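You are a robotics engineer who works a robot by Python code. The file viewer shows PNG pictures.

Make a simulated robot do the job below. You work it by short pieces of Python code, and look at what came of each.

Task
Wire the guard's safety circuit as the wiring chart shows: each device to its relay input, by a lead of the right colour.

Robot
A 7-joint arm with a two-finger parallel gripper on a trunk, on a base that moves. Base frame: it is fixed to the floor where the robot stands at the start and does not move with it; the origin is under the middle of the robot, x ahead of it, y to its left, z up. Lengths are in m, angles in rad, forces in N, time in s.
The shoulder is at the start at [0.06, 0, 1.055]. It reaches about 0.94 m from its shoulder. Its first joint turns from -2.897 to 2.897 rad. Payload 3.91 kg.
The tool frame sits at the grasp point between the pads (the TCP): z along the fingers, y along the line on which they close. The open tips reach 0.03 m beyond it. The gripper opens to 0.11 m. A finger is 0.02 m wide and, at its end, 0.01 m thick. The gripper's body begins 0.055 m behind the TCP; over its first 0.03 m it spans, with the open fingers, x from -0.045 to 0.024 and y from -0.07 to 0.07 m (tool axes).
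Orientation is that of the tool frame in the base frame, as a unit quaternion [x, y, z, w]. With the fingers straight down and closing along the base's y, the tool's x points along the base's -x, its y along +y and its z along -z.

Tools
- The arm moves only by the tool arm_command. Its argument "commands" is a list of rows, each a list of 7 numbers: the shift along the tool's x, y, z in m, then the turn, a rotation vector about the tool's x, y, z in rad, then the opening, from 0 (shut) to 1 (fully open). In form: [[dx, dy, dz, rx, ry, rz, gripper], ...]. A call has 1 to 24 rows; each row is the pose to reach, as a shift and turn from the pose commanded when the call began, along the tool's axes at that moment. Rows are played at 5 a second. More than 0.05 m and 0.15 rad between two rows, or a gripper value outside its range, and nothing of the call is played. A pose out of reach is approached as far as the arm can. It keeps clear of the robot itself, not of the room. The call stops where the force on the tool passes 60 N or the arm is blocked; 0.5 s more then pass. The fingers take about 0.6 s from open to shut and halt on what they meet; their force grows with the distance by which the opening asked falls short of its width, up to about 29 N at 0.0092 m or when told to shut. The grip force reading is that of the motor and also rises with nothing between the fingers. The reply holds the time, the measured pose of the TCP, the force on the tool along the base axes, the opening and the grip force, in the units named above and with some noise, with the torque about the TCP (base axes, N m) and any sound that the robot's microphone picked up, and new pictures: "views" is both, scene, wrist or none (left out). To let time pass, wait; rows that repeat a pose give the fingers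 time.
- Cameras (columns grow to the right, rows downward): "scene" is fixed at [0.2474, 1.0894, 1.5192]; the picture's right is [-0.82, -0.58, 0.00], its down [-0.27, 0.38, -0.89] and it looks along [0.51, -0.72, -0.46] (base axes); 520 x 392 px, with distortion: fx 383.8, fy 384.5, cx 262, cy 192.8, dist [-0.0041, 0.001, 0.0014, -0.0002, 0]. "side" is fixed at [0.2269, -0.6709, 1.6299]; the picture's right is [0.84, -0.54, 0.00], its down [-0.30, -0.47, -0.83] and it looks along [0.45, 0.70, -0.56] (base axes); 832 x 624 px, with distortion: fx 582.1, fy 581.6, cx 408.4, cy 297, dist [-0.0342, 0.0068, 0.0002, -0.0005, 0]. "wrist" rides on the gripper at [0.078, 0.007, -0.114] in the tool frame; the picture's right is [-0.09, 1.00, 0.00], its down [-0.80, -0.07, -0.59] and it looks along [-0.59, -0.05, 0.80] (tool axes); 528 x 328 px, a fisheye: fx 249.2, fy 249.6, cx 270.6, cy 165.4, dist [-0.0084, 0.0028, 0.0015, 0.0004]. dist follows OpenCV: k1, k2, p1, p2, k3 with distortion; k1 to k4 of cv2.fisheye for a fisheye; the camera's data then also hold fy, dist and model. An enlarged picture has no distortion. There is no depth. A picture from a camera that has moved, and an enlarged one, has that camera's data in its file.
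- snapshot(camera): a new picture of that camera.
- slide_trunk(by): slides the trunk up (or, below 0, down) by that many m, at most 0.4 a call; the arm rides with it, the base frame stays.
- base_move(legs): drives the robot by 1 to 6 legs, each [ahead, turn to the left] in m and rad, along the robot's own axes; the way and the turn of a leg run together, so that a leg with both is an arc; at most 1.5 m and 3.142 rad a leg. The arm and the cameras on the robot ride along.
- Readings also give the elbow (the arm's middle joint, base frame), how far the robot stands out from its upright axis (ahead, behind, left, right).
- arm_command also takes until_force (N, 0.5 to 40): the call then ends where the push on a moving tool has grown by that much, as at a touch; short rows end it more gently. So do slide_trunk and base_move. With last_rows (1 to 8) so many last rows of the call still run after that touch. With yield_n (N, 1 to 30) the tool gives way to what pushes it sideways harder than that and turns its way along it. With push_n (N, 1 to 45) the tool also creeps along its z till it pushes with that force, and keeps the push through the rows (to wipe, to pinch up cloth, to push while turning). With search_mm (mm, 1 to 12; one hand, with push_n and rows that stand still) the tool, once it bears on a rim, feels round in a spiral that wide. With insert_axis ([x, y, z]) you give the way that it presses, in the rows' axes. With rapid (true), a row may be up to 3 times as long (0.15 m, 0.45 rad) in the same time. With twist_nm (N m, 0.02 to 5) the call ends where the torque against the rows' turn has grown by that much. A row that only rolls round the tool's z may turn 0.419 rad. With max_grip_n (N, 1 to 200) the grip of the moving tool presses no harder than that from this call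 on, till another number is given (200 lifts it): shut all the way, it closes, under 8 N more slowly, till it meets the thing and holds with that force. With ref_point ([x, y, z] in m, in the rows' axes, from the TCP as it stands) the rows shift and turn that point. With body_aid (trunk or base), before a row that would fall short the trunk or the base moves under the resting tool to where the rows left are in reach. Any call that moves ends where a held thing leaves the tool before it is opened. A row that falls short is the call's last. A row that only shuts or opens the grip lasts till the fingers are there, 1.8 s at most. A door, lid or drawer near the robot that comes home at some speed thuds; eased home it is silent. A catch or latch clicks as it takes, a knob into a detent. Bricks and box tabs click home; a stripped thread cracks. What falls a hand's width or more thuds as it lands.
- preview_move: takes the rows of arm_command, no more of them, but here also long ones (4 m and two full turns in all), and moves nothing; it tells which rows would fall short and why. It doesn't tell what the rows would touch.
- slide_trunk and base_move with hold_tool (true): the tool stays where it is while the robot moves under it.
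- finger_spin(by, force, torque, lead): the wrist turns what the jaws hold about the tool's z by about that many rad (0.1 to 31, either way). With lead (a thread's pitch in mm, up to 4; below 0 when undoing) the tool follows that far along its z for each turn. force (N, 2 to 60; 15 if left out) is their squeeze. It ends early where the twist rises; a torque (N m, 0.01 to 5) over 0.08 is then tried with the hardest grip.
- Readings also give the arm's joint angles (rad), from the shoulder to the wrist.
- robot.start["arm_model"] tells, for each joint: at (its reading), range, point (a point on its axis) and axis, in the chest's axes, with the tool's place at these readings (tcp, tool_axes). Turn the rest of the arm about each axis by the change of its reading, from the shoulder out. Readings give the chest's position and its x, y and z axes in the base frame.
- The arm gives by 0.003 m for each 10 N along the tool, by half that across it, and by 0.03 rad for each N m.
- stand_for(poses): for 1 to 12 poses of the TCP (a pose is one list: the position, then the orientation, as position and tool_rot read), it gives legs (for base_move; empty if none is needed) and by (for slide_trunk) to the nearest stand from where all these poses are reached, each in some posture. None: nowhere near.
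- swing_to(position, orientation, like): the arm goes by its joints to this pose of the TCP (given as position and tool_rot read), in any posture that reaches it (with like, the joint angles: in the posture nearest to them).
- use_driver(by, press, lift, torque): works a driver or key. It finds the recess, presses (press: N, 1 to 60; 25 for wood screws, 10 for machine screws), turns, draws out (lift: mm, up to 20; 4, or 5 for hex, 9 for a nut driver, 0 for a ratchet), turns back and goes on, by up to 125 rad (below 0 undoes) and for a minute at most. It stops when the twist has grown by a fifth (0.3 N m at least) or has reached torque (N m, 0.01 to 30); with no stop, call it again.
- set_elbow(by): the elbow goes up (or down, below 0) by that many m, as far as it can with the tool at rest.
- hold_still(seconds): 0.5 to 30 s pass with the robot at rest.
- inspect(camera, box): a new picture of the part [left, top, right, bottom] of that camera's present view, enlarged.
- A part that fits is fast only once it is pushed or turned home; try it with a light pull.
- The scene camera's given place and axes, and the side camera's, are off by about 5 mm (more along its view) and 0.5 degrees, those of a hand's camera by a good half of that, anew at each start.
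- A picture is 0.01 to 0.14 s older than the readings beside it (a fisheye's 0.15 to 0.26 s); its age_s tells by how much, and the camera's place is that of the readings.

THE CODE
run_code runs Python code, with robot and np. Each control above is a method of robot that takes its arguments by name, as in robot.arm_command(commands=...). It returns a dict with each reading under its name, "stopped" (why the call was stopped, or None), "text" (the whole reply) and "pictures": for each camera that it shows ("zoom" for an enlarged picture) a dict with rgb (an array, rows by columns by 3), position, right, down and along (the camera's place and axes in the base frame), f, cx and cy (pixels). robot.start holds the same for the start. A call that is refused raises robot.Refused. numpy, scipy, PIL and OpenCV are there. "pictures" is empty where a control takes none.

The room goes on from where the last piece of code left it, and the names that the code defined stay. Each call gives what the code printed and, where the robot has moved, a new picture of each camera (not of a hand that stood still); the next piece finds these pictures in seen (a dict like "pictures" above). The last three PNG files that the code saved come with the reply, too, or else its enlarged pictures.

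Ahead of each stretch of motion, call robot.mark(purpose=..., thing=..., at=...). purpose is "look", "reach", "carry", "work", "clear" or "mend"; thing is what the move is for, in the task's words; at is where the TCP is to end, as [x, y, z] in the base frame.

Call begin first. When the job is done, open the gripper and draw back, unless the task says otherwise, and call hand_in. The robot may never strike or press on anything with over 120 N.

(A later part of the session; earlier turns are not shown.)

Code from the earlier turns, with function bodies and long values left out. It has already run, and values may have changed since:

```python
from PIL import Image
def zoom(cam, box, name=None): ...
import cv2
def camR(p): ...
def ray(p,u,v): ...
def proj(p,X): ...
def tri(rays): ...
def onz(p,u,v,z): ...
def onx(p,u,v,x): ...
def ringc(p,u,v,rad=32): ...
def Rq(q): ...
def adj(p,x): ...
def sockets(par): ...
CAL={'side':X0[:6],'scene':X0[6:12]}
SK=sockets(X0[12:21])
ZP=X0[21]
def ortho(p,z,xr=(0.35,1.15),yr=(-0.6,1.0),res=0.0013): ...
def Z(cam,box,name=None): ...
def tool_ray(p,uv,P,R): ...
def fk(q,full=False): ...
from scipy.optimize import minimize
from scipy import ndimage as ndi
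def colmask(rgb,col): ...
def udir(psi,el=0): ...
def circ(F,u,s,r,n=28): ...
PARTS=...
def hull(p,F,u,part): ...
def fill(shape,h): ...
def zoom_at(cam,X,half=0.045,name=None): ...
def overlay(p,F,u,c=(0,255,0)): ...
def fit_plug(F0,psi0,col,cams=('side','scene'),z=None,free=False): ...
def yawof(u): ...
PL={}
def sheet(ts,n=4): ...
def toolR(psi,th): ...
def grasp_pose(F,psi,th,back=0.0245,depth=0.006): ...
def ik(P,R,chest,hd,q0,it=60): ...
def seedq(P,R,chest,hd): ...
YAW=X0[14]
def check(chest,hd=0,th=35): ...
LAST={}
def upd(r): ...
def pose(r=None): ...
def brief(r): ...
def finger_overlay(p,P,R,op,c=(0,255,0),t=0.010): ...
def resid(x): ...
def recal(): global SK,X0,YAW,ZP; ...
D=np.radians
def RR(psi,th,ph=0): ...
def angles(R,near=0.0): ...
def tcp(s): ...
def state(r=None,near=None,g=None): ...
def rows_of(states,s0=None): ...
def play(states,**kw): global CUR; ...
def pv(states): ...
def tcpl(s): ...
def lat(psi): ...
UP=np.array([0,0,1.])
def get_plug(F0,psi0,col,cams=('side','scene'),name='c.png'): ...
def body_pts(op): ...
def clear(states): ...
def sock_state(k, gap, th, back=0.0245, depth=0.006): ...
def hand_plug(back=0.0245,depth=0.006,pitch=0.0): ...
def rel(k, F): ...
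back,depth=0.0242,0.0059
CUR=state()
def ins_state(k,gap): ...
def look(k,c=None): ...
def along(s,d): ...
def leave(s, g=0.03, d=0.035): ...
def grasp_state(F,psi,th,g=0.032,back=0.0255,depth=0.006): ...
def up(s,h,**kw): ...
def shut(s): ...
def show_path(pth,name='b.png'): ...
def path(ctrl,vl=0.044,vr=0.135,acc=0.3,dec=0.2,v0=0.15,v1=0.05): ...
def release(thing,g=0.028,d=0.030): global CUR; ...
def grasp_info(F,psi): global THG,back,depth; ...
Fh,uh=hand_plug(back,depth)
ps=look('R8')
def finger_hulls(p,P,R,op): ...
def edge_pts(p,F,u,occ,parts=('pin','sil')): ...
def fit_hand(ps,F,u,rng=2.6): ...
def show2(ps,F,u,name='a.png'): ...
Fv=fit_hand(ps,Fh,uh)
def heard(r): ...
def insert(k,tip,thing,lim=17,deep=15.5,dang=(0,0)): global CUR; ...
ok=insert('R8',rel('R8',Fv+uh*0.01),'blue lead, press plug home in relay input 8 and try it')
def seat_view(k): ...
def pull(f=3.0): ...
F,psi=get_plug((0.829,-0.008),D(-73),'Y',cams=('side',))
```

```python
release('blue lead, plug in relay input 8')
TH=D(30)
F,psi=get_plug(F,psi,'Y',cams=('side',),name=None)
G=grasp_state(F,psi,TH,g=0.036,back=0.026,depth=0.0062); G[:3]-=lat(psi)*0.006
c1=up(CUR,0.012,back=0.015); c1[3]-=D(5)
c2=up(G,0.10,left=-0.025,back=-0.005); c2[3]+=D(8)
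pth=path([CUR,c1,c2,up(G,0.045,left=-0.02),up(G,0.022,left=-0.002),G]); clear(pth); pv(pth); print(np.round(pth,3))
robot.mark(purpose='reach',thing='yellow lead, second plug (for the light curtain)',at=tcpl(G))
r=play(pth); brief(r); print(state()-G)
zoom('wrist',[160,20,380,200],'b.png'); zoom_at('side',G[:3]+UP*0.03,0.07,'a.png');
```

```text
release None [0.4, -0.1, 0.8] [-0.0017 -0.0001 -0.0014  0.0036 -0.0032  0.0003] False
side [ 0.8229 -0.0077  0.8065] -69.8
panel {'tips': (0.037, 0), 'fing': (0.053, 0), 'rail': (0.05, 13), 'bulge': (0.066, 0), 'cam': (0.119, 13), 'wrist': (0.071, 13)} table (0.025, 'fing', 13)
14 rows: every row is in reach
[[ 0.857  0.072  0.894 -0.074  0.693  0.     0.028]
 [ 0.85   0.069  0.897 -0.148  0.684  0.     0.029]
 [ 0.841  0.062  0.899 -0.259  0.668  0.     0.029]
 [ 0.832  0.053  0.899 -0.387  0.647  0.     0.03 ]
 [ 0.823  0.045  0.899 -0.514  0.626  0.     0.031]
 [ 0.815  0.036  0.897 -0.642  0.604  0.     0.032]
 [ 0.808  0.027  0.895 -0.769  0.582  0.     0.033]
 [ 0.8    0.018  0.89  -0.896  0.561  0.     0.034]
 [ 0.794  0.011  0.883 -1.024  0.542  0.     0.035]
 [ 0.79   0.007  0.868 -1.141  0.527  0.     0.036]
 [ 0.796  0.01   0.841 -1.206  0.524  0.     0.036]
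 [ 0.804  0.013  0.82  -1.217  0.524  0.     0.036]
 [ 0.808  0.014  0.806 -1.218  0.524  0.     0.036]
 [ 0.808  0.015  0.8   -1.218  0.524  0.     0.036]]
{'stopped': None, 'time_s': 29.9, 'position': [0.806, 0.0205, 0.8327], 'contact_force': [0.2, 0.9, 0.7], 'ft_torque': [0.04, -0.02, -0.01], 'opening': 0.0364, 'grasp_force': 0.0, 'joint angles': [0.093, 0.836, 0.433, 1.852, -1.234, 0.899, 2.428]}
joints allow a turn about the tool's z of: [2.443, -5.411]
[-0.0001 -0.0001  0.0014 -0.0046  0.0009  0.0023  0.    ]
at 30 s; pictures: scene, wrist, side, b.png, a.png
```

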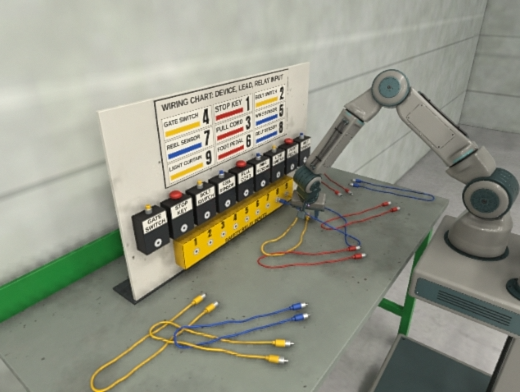

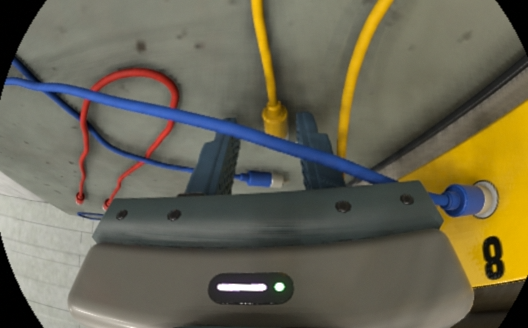

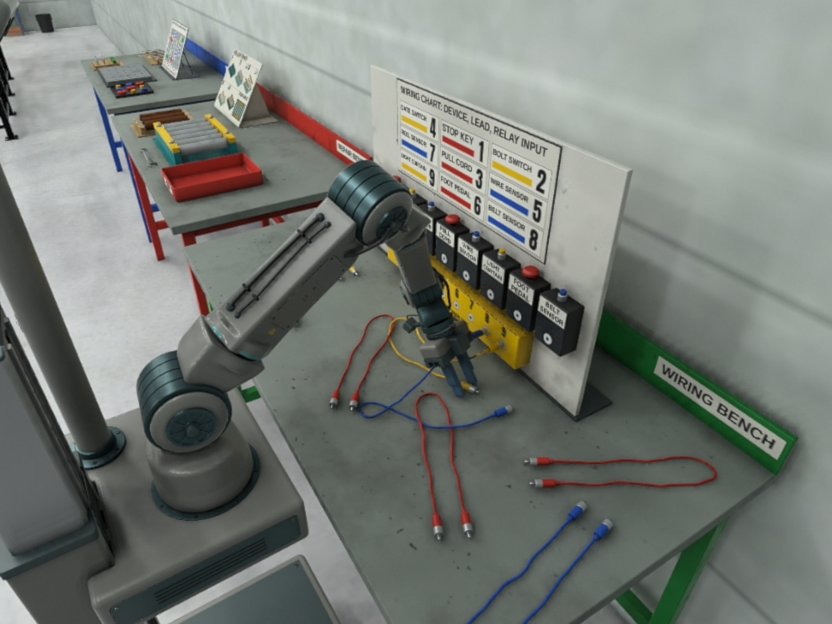

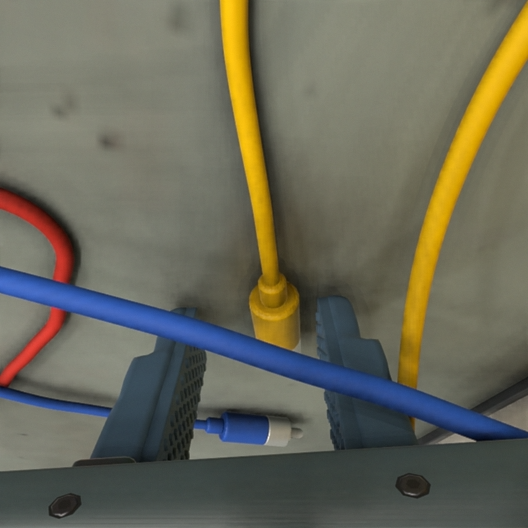

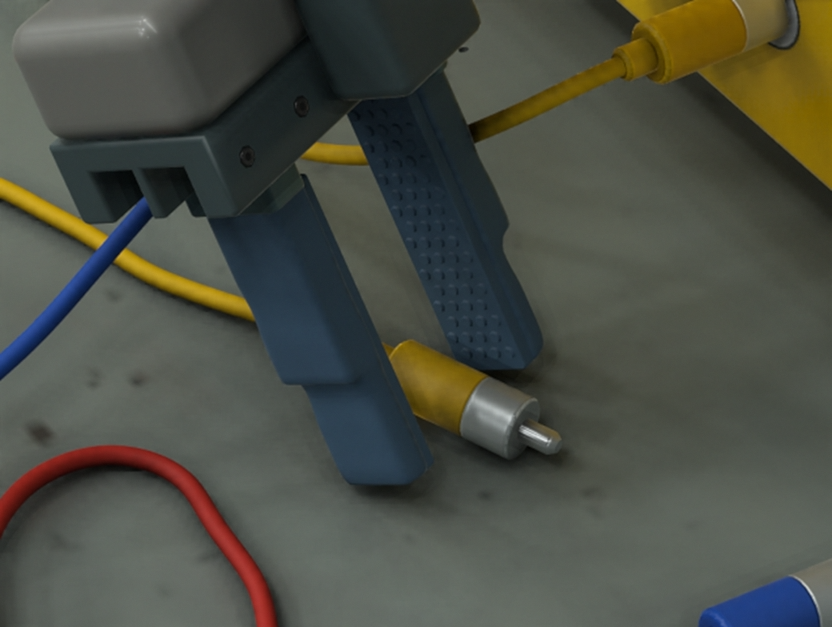

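```python
def sync(w=0.4):
    global CUR
    d=state()-CUR; d[6]=0; CUR=CUR+w*d; return d
def release(thing,g=0.028,d=0.030):
    a,b=leave(CUR,g,d)
    robot.mark(purpose='clear',thing=thing,at=tcpl(b))
    r=play([a,a+(b-a)*0.3,a+(b-a)*0.75,b]); dv=sync(); print('release',r['stopped'],r['contact_force'],np.round(dv[:6],4),heard(r))
    return r
def check_hand(k,rng=2.6):
    global ps,Fv,uh,tip
    Fh,uh=hand_plug(back,depth)
    ps=[zoom_at(c,SK[k]-udir(YAW)*0.014,0.022) for c in ('side','scene')]
    Fv=fit_hand(ps,Fh,uh,rng); tip=rel(k,Fv+uh*0.01); print('tip',tip,'model',rel(k,Fh+uh*0.01),'yaw err',round(np.degrees(state()[3]-YAW),2)); show2(ps,Fv,uh)
    zoom('wrist',[205,70,335,190],'b.png')
B=shut(up(CUR,-0.001,left=0.003)); b1=(CUR+B)/2
r=play([b1,B]); brief(r); grasp_info(F,psi); sync()
assert 0.012<r['opening']<0.015
T=sock_state('D7',0.007,TH,back,depth)
c2=up(CUR,0.09); c2[3]+=D(5)
c3=up(T,-0.005,back=0.06); c3[3]-=D(12)
pth=path([CUR,up(CUR,0.03),c2,c3,up(T,0.0,back=0.025),T]); clear(pth); pv(pth)
robot.mark(purpose='carry',thing='yellow lead, second plug to the light curtain',at=tcpl(T))
r=play(pth); brief(r); print(sync())
check_hand('D7')
```

```text
{'stopped': None, 'time_s': 30.5, 'position': [0.8082, 0.021, 0.8331], 'contact_force': [-1.1, -1.5, 3.5], 'ft_torque': [-0.13, -0.02, -0.02], 'opening': 0.0137, 'grasp_force': 29.0, 'joint angles': [0.089, 0.84, 0.431, 1.845, -1.23, 0.904, 2.424]}
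joints allow a turn about the tool's z of: [2.443, -5.411]
back 0.0256 depth 0.0044 lateral 0.0041 tilt 30.0
panel {'tips': (0.025, 13), 'fing': (0.037, 13), 'rail': (0.048, 0), 'bulge': (0.039, 13), 'cam': (0.116, 0), 'wrist': (0.068, 0)} table (0.038, 'fing', 0)
14 rows: every row is in reach
{'stopped': None, 'time_s': 33.8, 'position': [0.8619, 0.0722, 0.9971], 'contact_force': [-0.4, -0.4, 0.1], 'ft_torque': [0.01, -0.02, 0.03], 'opening': 0.0137, 'grasp_force': 28.7, 'joint angles': [0.466, 0.572, 0.822, 1.88, -1.126, 0.562, 1.107]}
joints allow a turn about the tool's z of: [3.84, -4.189]
[ 0.0009  0.0011  0.0012 -0.0025  0.0065  0.0052  0.    ]
side shift mm [ 1.22 -0.41] score 0.52
scene shift mm [-0.78 -0.74] score 0.49
miss mm [np.float64(0.03), np.float64(0.03)]
tip [-4.99  0.64  1.71] model [-6.21  1.01  1.39] yaw err -0.14
at 34 s; pictures: scene, wrist, side, a.png, b.png
```

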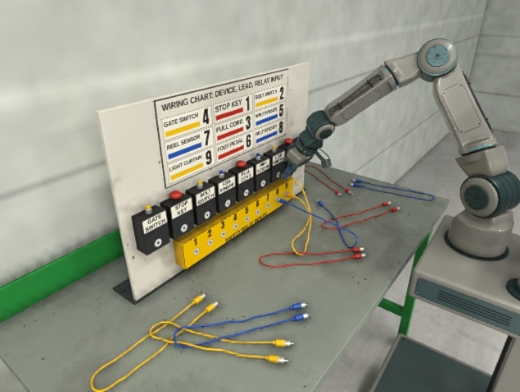

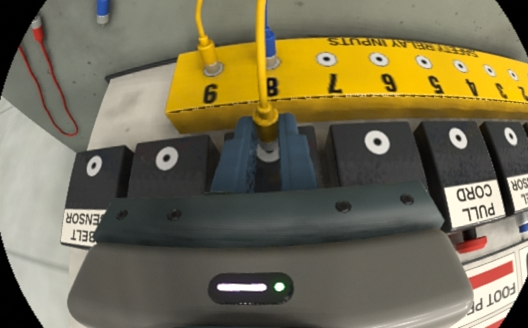

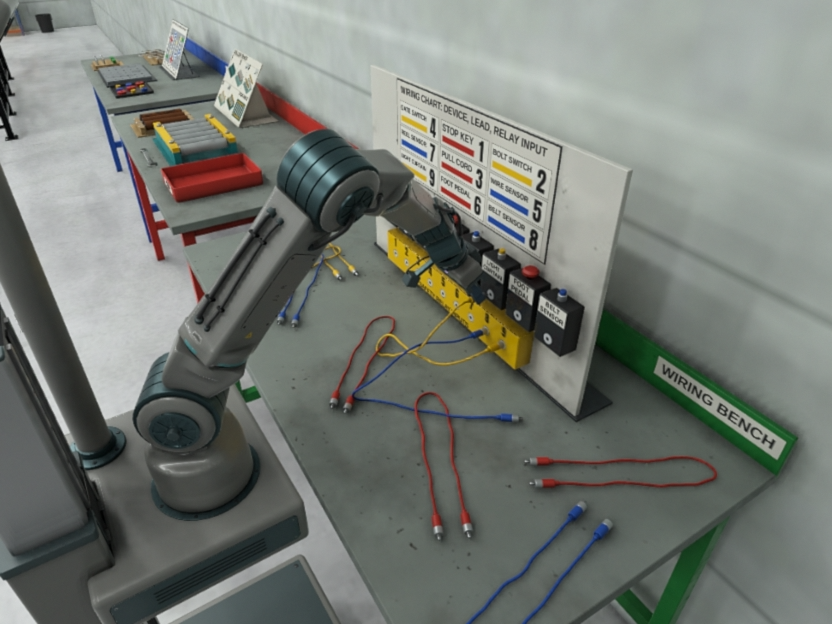

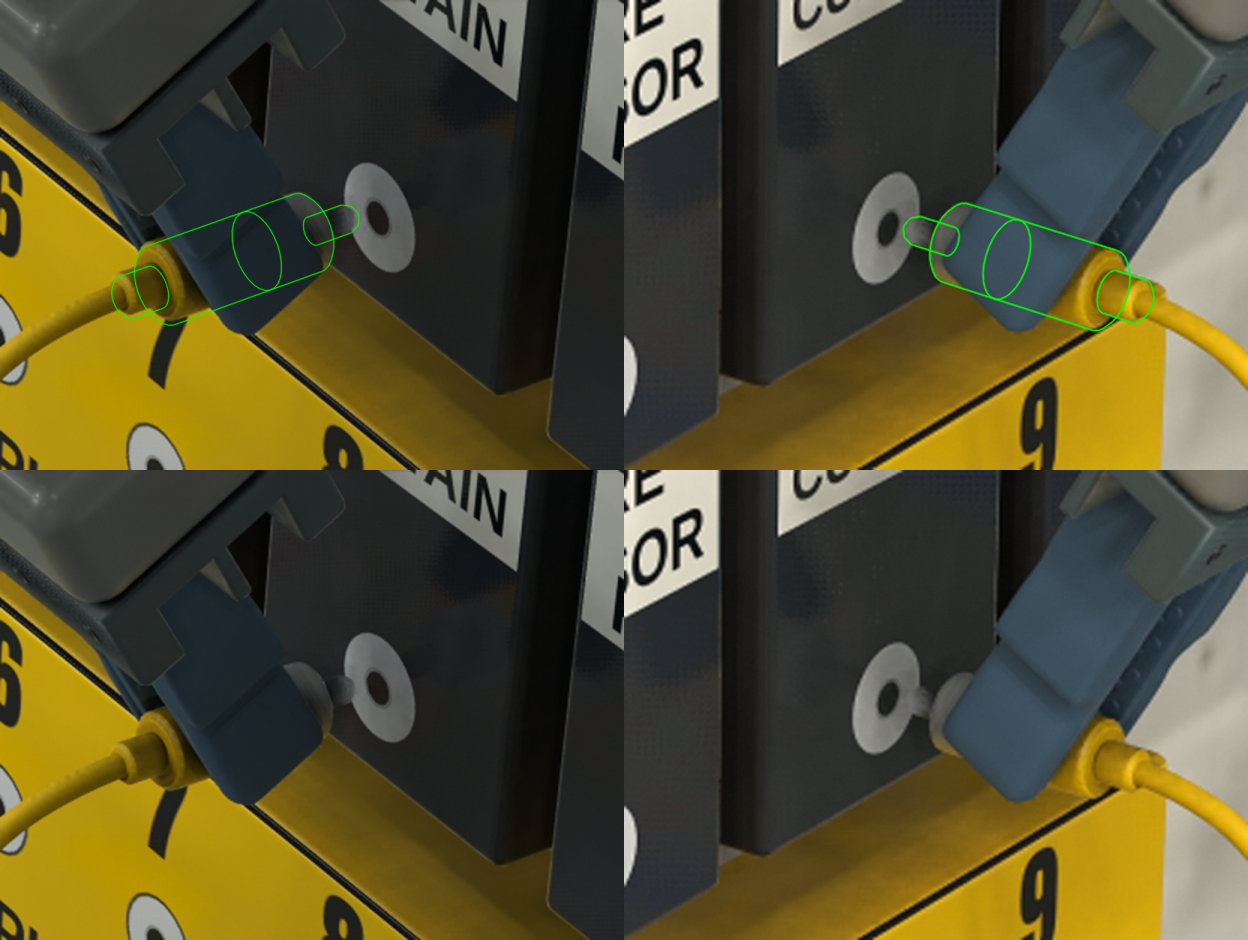

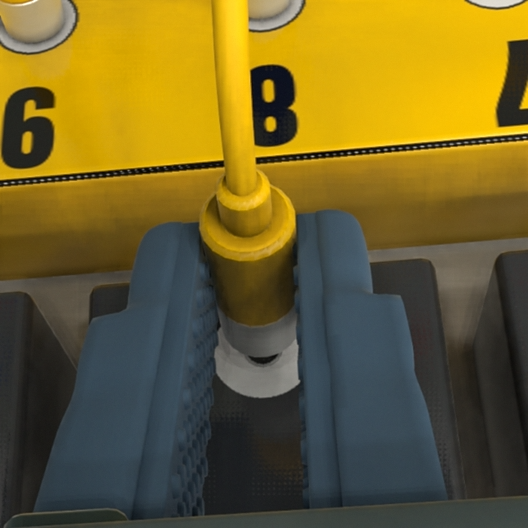

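```python
def insert(k,tip,thing,lim=18,deep=15.5,dang=(0,0)):
    global CUR
    s0=CUR.copy(); m0=state()
    def at(a,w=1):
        s=s0.copy(); s[:3]+=udir(YAW)*(a-tip[0])*1e-3-w*(lat(YAW)*tip[1]+UP*tip[2])*1e-3; s[3]+=w*dang[0]; s[4]+=w*dang[1]; return s
    a0=max(tip[0]+2.0,-4.5)
    seq=[at(a0)]+[at(a) for a in (-1.5,1.5,5,8.5,12,deep) if a>a0+0.9]
    robot.mark(purpose='work',thing=thing,at=tcpl(at(10)))
    r=upd(robot.arm_command(commands=rows_of(seq),until_force=lim))
    m1=state(); d=(m1[:3]-m0[:3])*1000; now=np.array(tip)+[d@udir(YAW),d@lat(YAW),d[2]]
    f=np.array(r['contact_force']); print('push:',r['stopped'],'| heard',heard(r),'| force',f,'| tip',np.round(now,1),'| q',r['joint angles'])
    CUR=m1 if r['stopped'] else seq[-1]
    ok=False
    if heard(r) and 'snap' in heard(r) and now[0]>6.5: ok=pull(3.5)
    seat_view(k); print('OK' if ok else 'NOT CONFIRMED'); return ok
ok=insert('D7',tip,'yellow lead, press plug home in the light curtain and try it')
Z('side',[320,295,560,475],'b.png');
```

```text
push: None | heard snap | force [-9.9 -1.3  1.3] | tip [10.9 -0.1  0.7] | q [0.452, 0.616, 0.817, 1.817, -1.107, 0.593, 1.061]
pull: force [4.5, 2.4, 0.9] moved mm -0.1 None
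OK
at 37 s; pictures: scene, wrist, side, a.png, b.png
```

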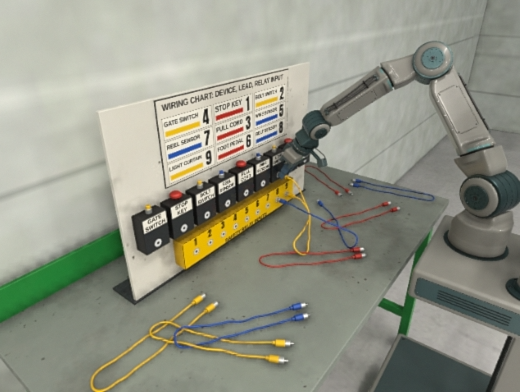

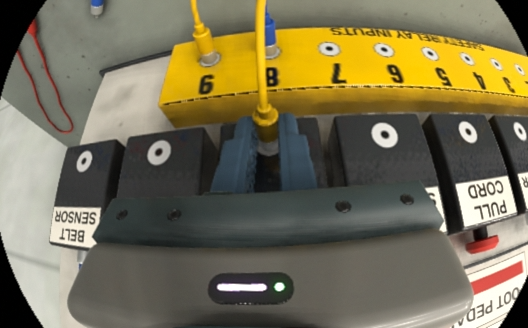

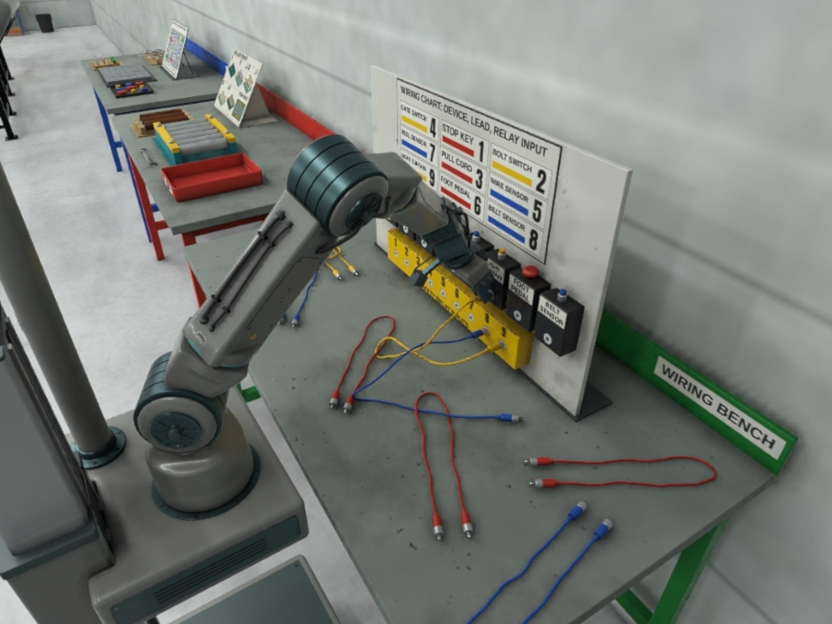

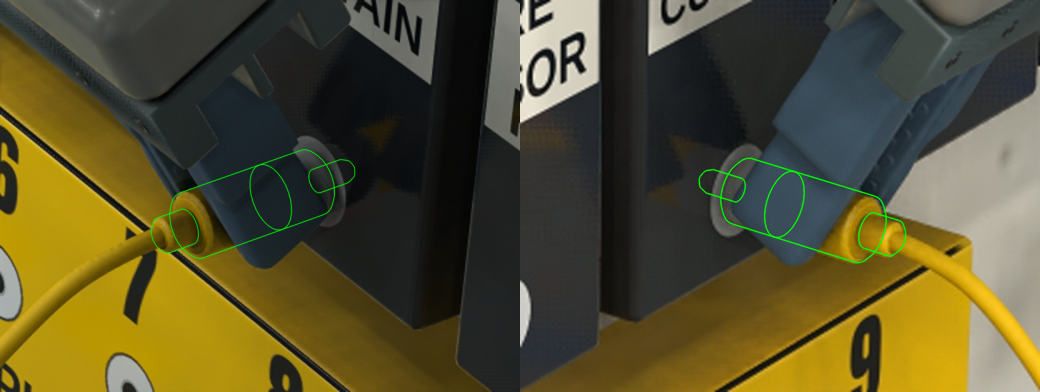

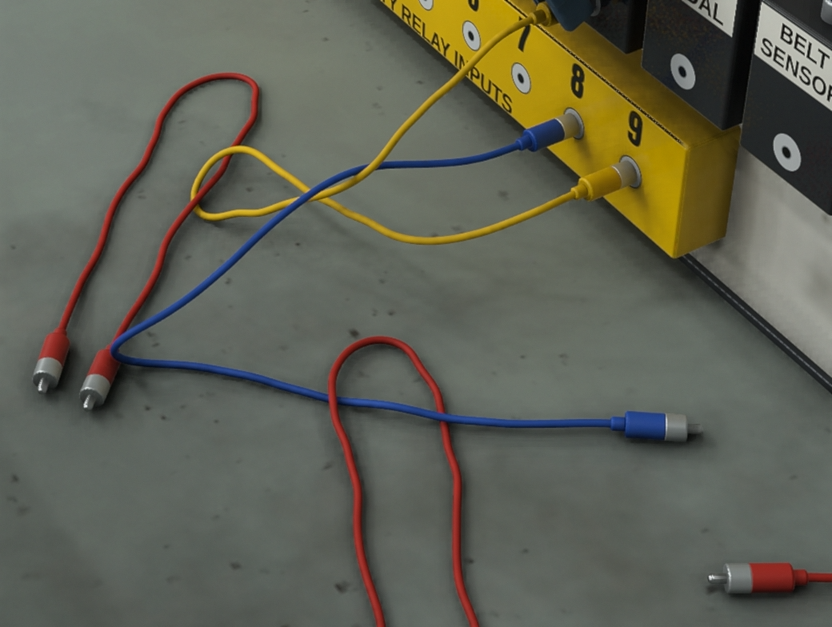

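```python
def reach_path(G,mid=None,h=0.11):
    c1=up(CUR,0.012,back=0.02); c1[3]+=0.04*(G[3]-CUR[3])
    c2=up(G,h); c2[3]-=0.08*(G[3]-CUR[3])
    return path([CUR,c1]+(mid or [])+[c2,up(G,0.05),up(G,0.025),G])
def go(pth,**kw):
    # plays a path, in as few calls as the row limit allows
    n=int(np.ceil(len(pth)/24)); 
    for part in np.array_split(pth,n):
        r=play(part,**kw)
        if r['stopped']: break
    return r
def grab(G,pth,thing):
    robot.mark(purpose='reach',thing=thing,at=tcpl(G))
    r=go(np.vstack([pth,[shut(G)]])); brief(r); print(sync(0.3)); grasp_info(F,psi)
    return 0.012<r['opening']<0.0148 and not r['stopped']
release('yellow lead, plug in the light curtain')
F,psi=get_plug(PL['R2a'][0][0],D(-117),'R')
TH=D(36); G=grasp_state(F,psi,TH,depth=0.0065)
pth=reach_path(G,h=0.13); clear(pth); pv(pth); print(np.round(pth,3))
```

```text
release None [0.0, 0.0, 0.5] [-0.0016  0.0015 -0.0016  0.0003 -0.0042 -0.0058] None
side [ 0.5675 -0.2372  0.8065] -117.7
scene [ 0.5679 -0.2373  0.8065] -116.9
panel {'tips': (0.033, 0), 'fing': (0.044, 0), 'rail': (0.104, 0), 'bulge': (0.089, 0), 'cam': (0.187, 2), 'wrist': (0.116, 0)} table (0.023, 'fing', 19)
20 rows: every row is in reach
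[[ 0.859  0.068  0.991 -0.08   0.526 -0.     0.028]
 [ 0.845  0.059  0.991 -0.158  0.529 -0.     0.028]
 [ 0.826  0.042  0.989 -0.274  0.535 -0.     0.028]
 [ 0.806  0.023  0.985 -0.406  0.542 -0.     0.029]
 [ 0.785  0.003  0.981 -0.538  0.55  -0.     0.029]
 [ 0.765 -0.018  0.976 -0.67   0.557 -0.     0.029]
 [ 0.745 -0.038  0.97  -0.802  0.565 -0.     0.03 ]
 [ 0.725 -0.059  0.964 -0.934  0.572 -0.     0.03 ]
 [ 0.705 -0.08   0.958 -1.066  0.579 -0.     0.03 ]
 [ 0.686 -0.1    0.951 -1.198  0.587 -0.     0.03 ]
 [ 0.667 -0.121  0.943 -1.329  0.594 -0.     0.031]
 [ 0.648 -0.141  0.935 -1.461  0.602 -0.     0.031]
 [ 0.629 -0.161  0.926 -1.593  0.609 -0.     0.031]
 [ 0.611 -0.181  0.915 -1.725  0.616 -0.     0.032]
 [ 0.594 -0.199  0.9   -1.857  0.623 -0.     0.032]
 [ 0.581 -0.213  0.876 -1.98   0.628 -0.     0.032]
 [ 0.579 -0.215  0.845 -2.035  0.628  0.     0.032]
 [ 0.579 -0.215  0.821 -2.046  0.628  0.     0.032]
 [ 0.579 -0.215  0.806 -2.047  0.628  0.     0.032]
 [ 0.579 -0.215  0.8   -2.047  0.628  0.     0.032]]
at 39 s; pictures: scene, wrist, side, c.png
```

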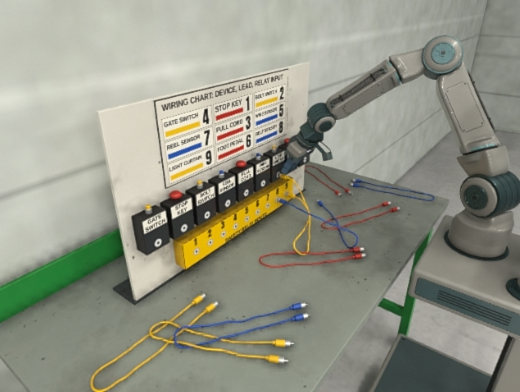

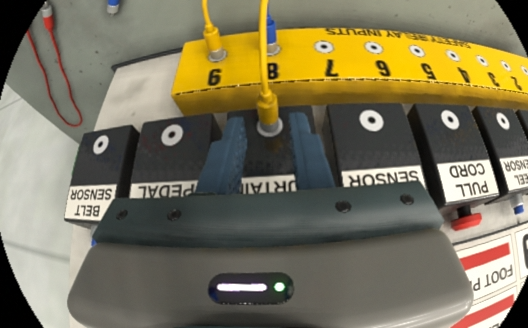

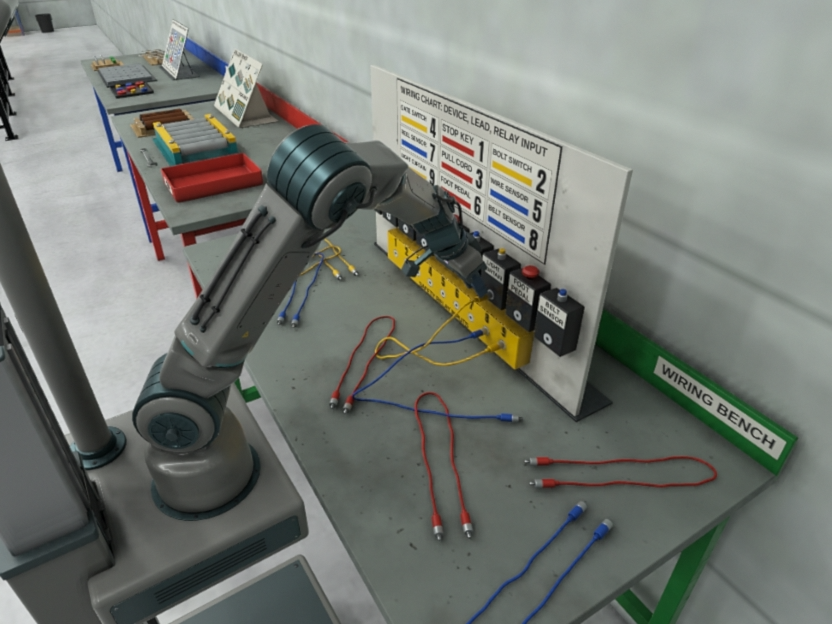

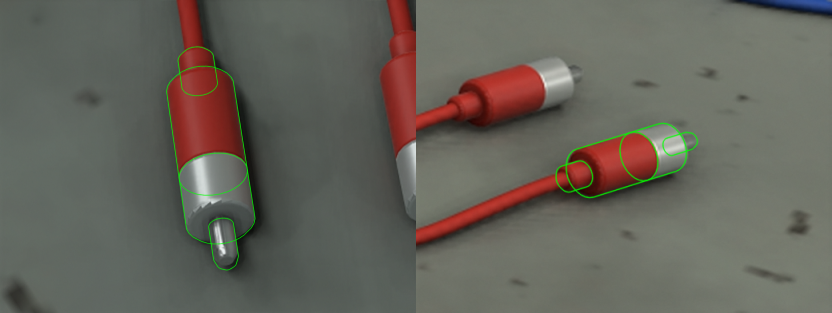

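```python
def carry_path(T,h=0.10,over=0.035,out=0.085,mid=None):
    c2=up(CUR,h); c2[3]+=0.06*(T[3]-CUR[3])
    c3=up(T,over,back=out); c3[3]-=0.10*(T[3]-CUR[3])
    return path([CUR,up(CUR,0.025),c2]+(mid or [])+[c3,up(T,min(over,0.02)*0.25,back=0.03),T],dec=0.25)
def carry(k,thing,**kw):
    global T
    T=sock_state(k,0.007,TH,back,depth+0.0008)
    pth=carry_path(T,**kw); clear(pth)
    if len(pth)<=24:
        t=robot.preview_move(commands=rows_of(pth))['text']; print(len(pth),t)
        if 'every row is in reach' not in t: return
    robot.mark(purpose='carry',thing=thing,at=tcpl(T))
    r=go(pth); brief(r); print(sync()); check_hand(k)
if grab(G,pth,'red lead, first plug (for relay input 6)'):
    carry('R6','red lead, first plug to relay input 6',h=0.13,over=0.075,out=0.09)
```

```text
{'stopped': None, 'time_s': 43.4, 'position': [0.5849, -0.2084, 0.8298], 'contact_force': [-0.1, -0.6, -0.3], 'ft_torque': [0.02, 0.0, 0.0], 'opening': 0.0135, 'grasp_force': 28.8, 'joint angles': [0.48, 0.674, 0.23, 2.292, -1.243, 0.815, 2.922]}
joints allow a turn about the tool's z of: [2.269, -5.934]
[ 0.0012 -0.0024 -0.0003 -0.0003  0.0027  0.0039  0.    ]
back 0.0239 depth 0.0068 lateral -0.0022 tilt 36.2
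panel {'fing': (0.039, 19), 'rail': (0.063, 19), 'bulge': (0.048, 19), 'cam': (0.162, 19), 'wrist': (0.079, 19), 'tips': (0.025, 19)} table (0.035, 'fing', 0)
20 every row is in reach
{'stopped': None, 'time_s': 48.0, 'position': [0.8626, 0.1874, 0.897], 'contact_force': [0.6, 0.4, -0.3], 'ft_torque': [0.02, 0.01, 0.03], 'opening': 0.0135, 'grasp_force': 28.8, 'joint angles': [0.08, 0.771, 0.632, 1.869, -1.707, 0.602, 1.82]}
joints allow a turn about the tool's z of: [1.222, -4.887]
[-0.0018  0.0001  0.0001  0.0036  0.     -0.0009  0.    ]
side shift mm [ 3.54 -0.59] score 0.39
scene shift mm [-1.33 -2.18] score 0.5
miss mm [np.float64(0.06), np.float64(0.06)]
tip [-5.7  -1.52 -0.  ] model [-8.75  0.15 -0.65] yaw err 0.2
at 48 s; pictures: scene, wrist, side, a.png, b.png
```

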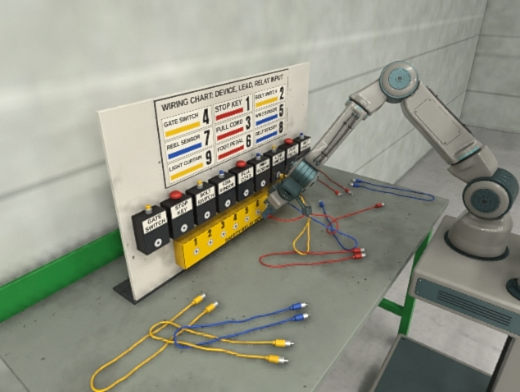

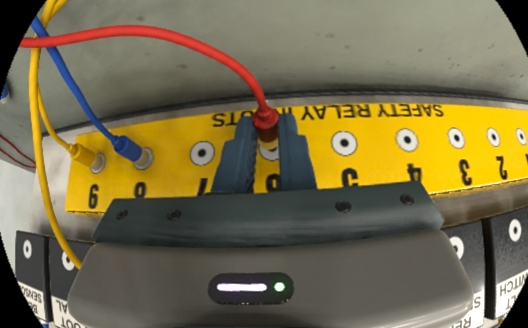

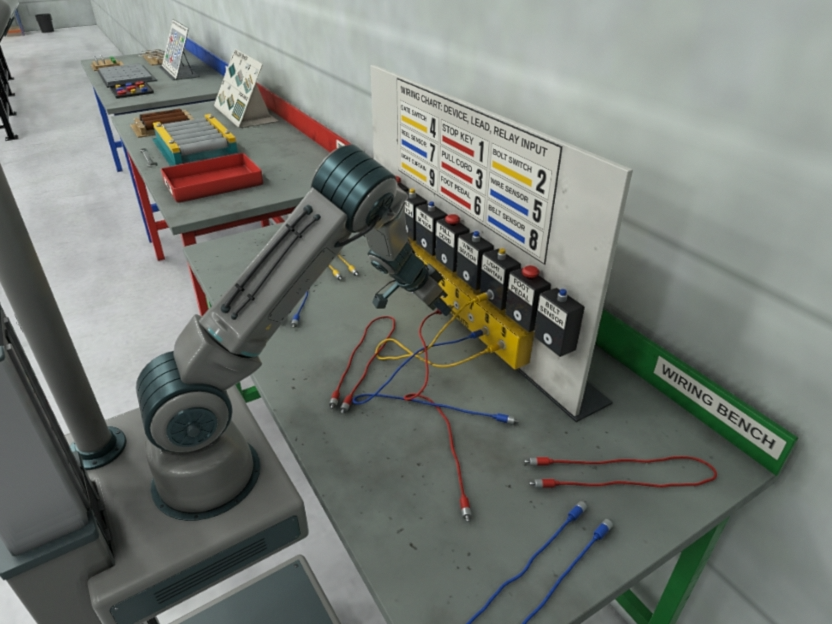

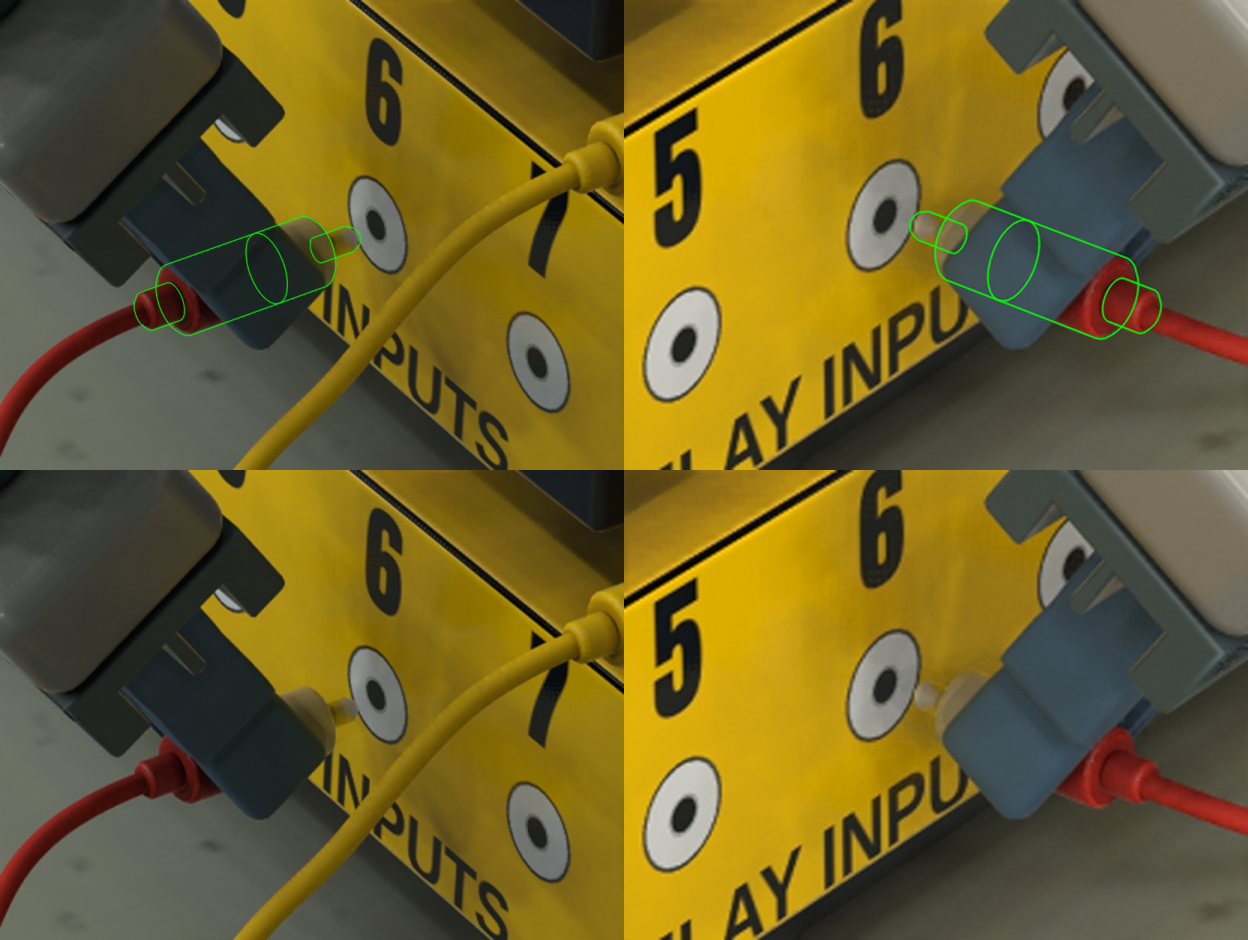

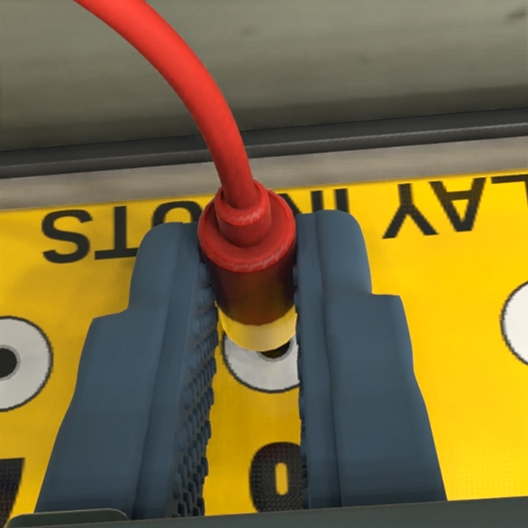

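```python
ok=insert('R6',tip,'red lead, press plug home in relay input 6 and try it')
Z('side',[320,310,580,530],'b.png');
F,psi=get_plug((0.84,-0.122),D(-42),'B',cams=('side',))
```

```text
push: None | heard snap | force [-12.3  -3.6   0.1] | tip [12.7 -2.8  0.6] | q [0.073, 0.803, 0.628, 1.801, -1.641, 0.606, 1.735]
pull: force [4.7, -1.4, -2.5] moved mm 0.17 None
OK
side [ 0.8336 -0.1148  0.8065] -50.8
at 51 s; pictures: scene, wrist, side, a.png, b.png, c.png
```

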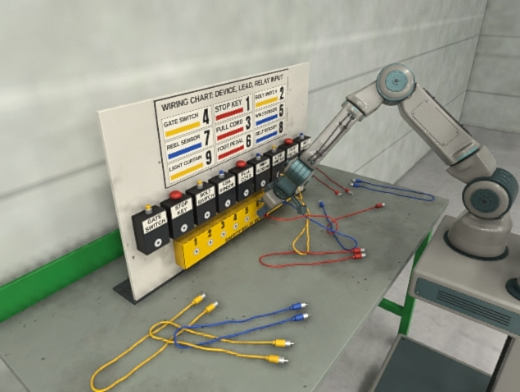

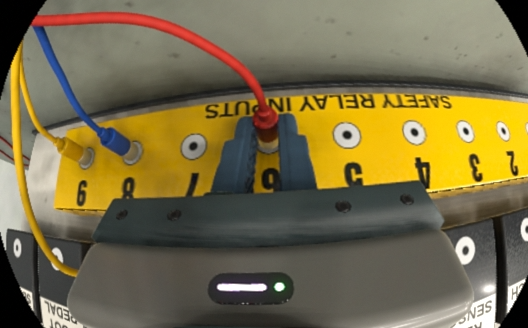

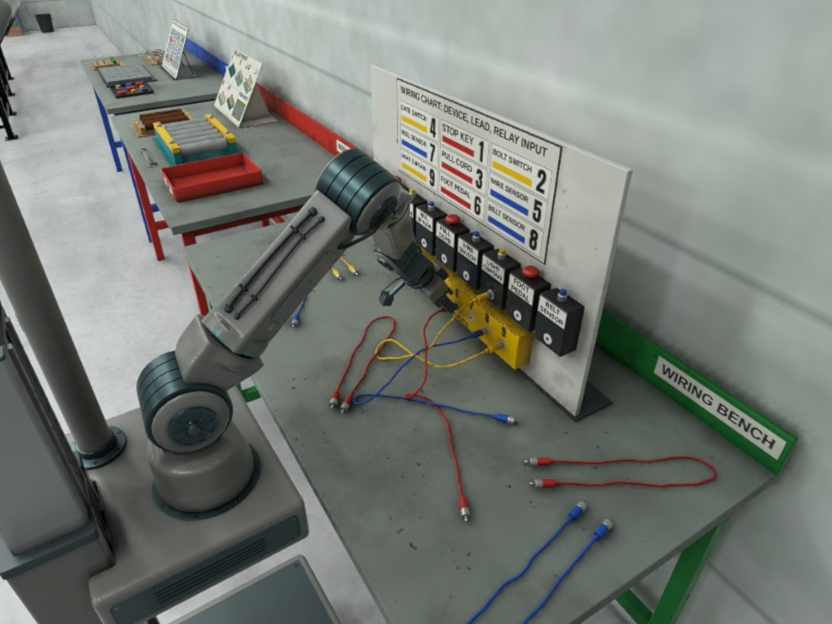

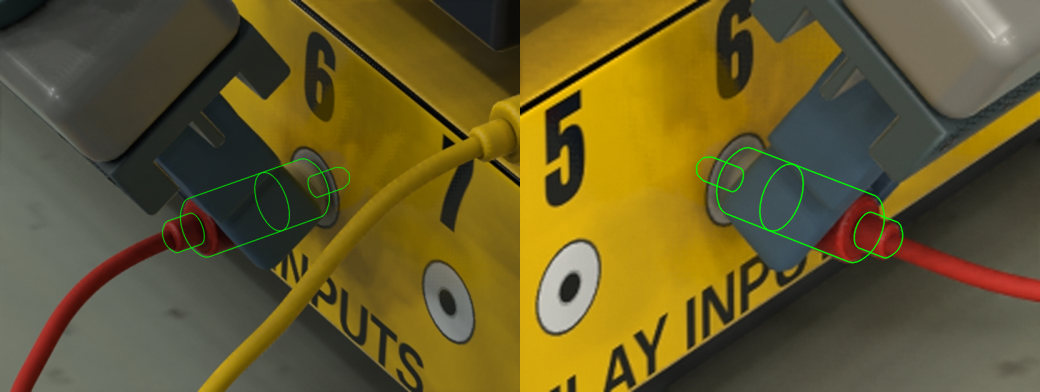

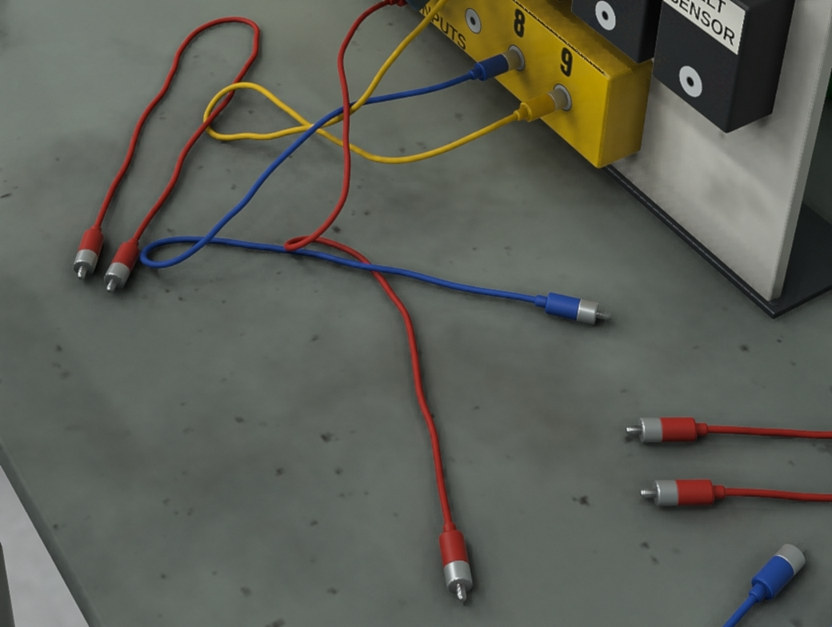

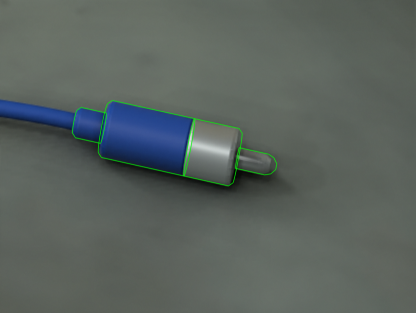

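```python
def edge_pts(p,F,u,occ,parts=('pin','sil','col','rel')):
    H={k:hull(p,F,u,k) for k in PARTS}; pts=[];ns=[]
    sc_=p['f']/((F-p['position'])@p['along'])/1000
    for k in parts:
        h=H[k].astype(float)
        for i in range(len(h)):
            a,b=h[i],h[(i+1)%len(h)]; L=np.linalg.norm(b-a)
            if L<1e-6: continue
            n=np.array([b[1]-a[1],a[0]-b[0]])/L
            m=max(1,int(L/(0.3*sc_)))
            for t in (np.arange(m)+.5)/m:
                q=a+(b-a)*t; qq=(float(q[0]),float(q[1]))
                if any(cv2.pointPolygonTest(o,qq,True)>-1.6*sc_ for o in occ): continue
                hide={'pin':('sil','col'),'sil':('col',),'col':('rel','sil'),'rel':('col',)}[k]
                if any(cv2.pointPolygonTest(H[j],qq,True)>-0.1*sc_ for j in hide): continue
                pts.append(q); ns.append(n*L/m*(1 if k in('pin','sil') else 0.35))
    return np.array(pts),np.array(ns),sc_
def check_hand(k,rng=3.6):
    global ps,Fv,uh,tip
    Fh,uh=hand_plug(back,depth+0.0005)
    ps=[zoom_at(c,SK[k]-udir(YAW)*0.018,0.022) for c in ('side','scene')]
    Fv=fit_hand(ps,Fh,uh,rng); tip=rel(k,Fv+uh*0.01); print('tip',tip,'model',rel(k,Fh+uh*0.01),'yaw err',round(np.degrees(state()[3]-YAW),2)); show2(ps,Fv,uh)
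    zoom('wrist',[205,70,335,190],'b.png')
release('red lead, plug in relay input 6')
F,psi=get_plug(F,psi,'B',cams=('side',),name=None)
TH=D(33); G=grasp_state(F,psi,TH,back=0.026,depth=0.006)
m1=np.r_[0.765,0.14,0.965,D(-15),D(35),0,0.03]; m2=np.r_[0.765,0.0,0.965,D(-35),D(34),0,0.032]
pth=reach_path(G,mid=[m1,m2],h=0.10); clear(pth); pv(pth); print(np.round(pth,3))
if grab(G,pth,'blue lead, second plug (for the belt sensor)'):
    carry('D9','blue lead, second plug to the belt sensor',h=0.10,over=0.0,out=0.06)
```

```text
release None [0.0, -0.3, 0.2] [-0.0002  0.0013  0.0006 -0.0017 -0.0019  0.0007] None
side [ 0.8335 -0.1148  0.8065] -51.1
panel {'tips': (0.039, 0), 'fing': (0.054, 0), 'rail': (0.054, 13), 'bulge': (0.063, 0), 'cam': (0.144, 13), 'wrist': (0.09, 13)} table (0.024, 'fing', 13)
14 rows: every row is in reach
[[ 0.859  0.188  0.898 -0.059  0.627 -0.     0.028]
 [ 0.838  0.179  0.912 -0.104  0.624 -0.     0.028]
 [ 0.811  0.159  0.932 -0.179  0.619 -0.     0.029]
 [ 0.785  0.128  0.95  -0.277  0.612 -0.     0.03 ]
 [ 0.771  0.087  0.96  -0.389  0.605 -0.     0.031]
 [ 0.769  0.043  0.961 -0.502  0.599 -0.     0.031]
 [ 0.775  0.     0.952 -0.605  0.592  0.     0.032]
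 [ 0.788 -0.038  0.935 -0.696  0.586  0.     0.032]
 [ 0.804 -0.071  0.911 -0.777  0.58   0.     0.032]
 [ 0.816 -0.092  0.879 -0.849  0.576  0.     0.032]
 [ 0.817 -0.095  0.846 -0.885  0.576  0.     0.032]
 [ 0.817 -0.095  0.823 -0.892  0.576  0.     0.032]
 [ 0.817 -0.095  0.807 -0.892  0.576  0.     0.032]
 [ 0.817 -0.095  0.8   -0.892  0.576  0.     0.032]]
{'stopped': None, 'time_s': 56.7, 'position': [0.814, -0.0894, 0.8305], 'contact_force': [0.1, 0.4, 0.8], 'ft_torque': [-0.01, 0.0, 0.0], 'opening': 0.0134, 'grasp_force': 28.6, 'joint angles': [0.321, 0.787, 0.393, 1.997, -1.665, 0.679, 2.327]}
joints allow a turn about the tool's z of: [0.698, -5.236]
[ 0.0019 -0.001  -0.0006 -0.0034  0.0019  0.0008  0.    ]
back 0.0240 depth 0.0066 lateral -0.0007 tilt 33.1
panel {'tips': (0.024, 10), 'fing': (0.037, 10), 'rail': (0.053, 0), 'bulge': (0.043, 10), 'cam': (0.143, 0), 'wrist': (0.089, 0)} table (0.037, 'fing', 0)
11 every row is in reach
{'stopped': None, 'time_s': 59.6, 'position': [0.8544, -0.1006, 0.993], 'contact_force': [-0.2, -0.4, -0.7], 'ft_torque': [0.01, -0.01, -0.01], 'opening': 0.0134, 'grasp_force': 29.0, 'joint angles': [0.873, 0.581, 0.866, 1.927, -1.038, 0.384, 0.717]}
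joints allow a turn about the tool's z of: [4.189, -3.84]
[-0.0001  0.0001  0.0004 -0.0016 -0.0021  0.0017  0.    ]
side shift mm [ 0.41 -0.52] score 0.57
scene shift mm [-1.11  0.11] score 0.75
miss mm [np.float64(0.05), np.float64(0.05)]
tip [-6.08  0.51 -0.14] model [-7.08 -0.    0.01] yaw err -0.09
at 60 s; pictures: scene, wrist, side, a.png, b.png
```

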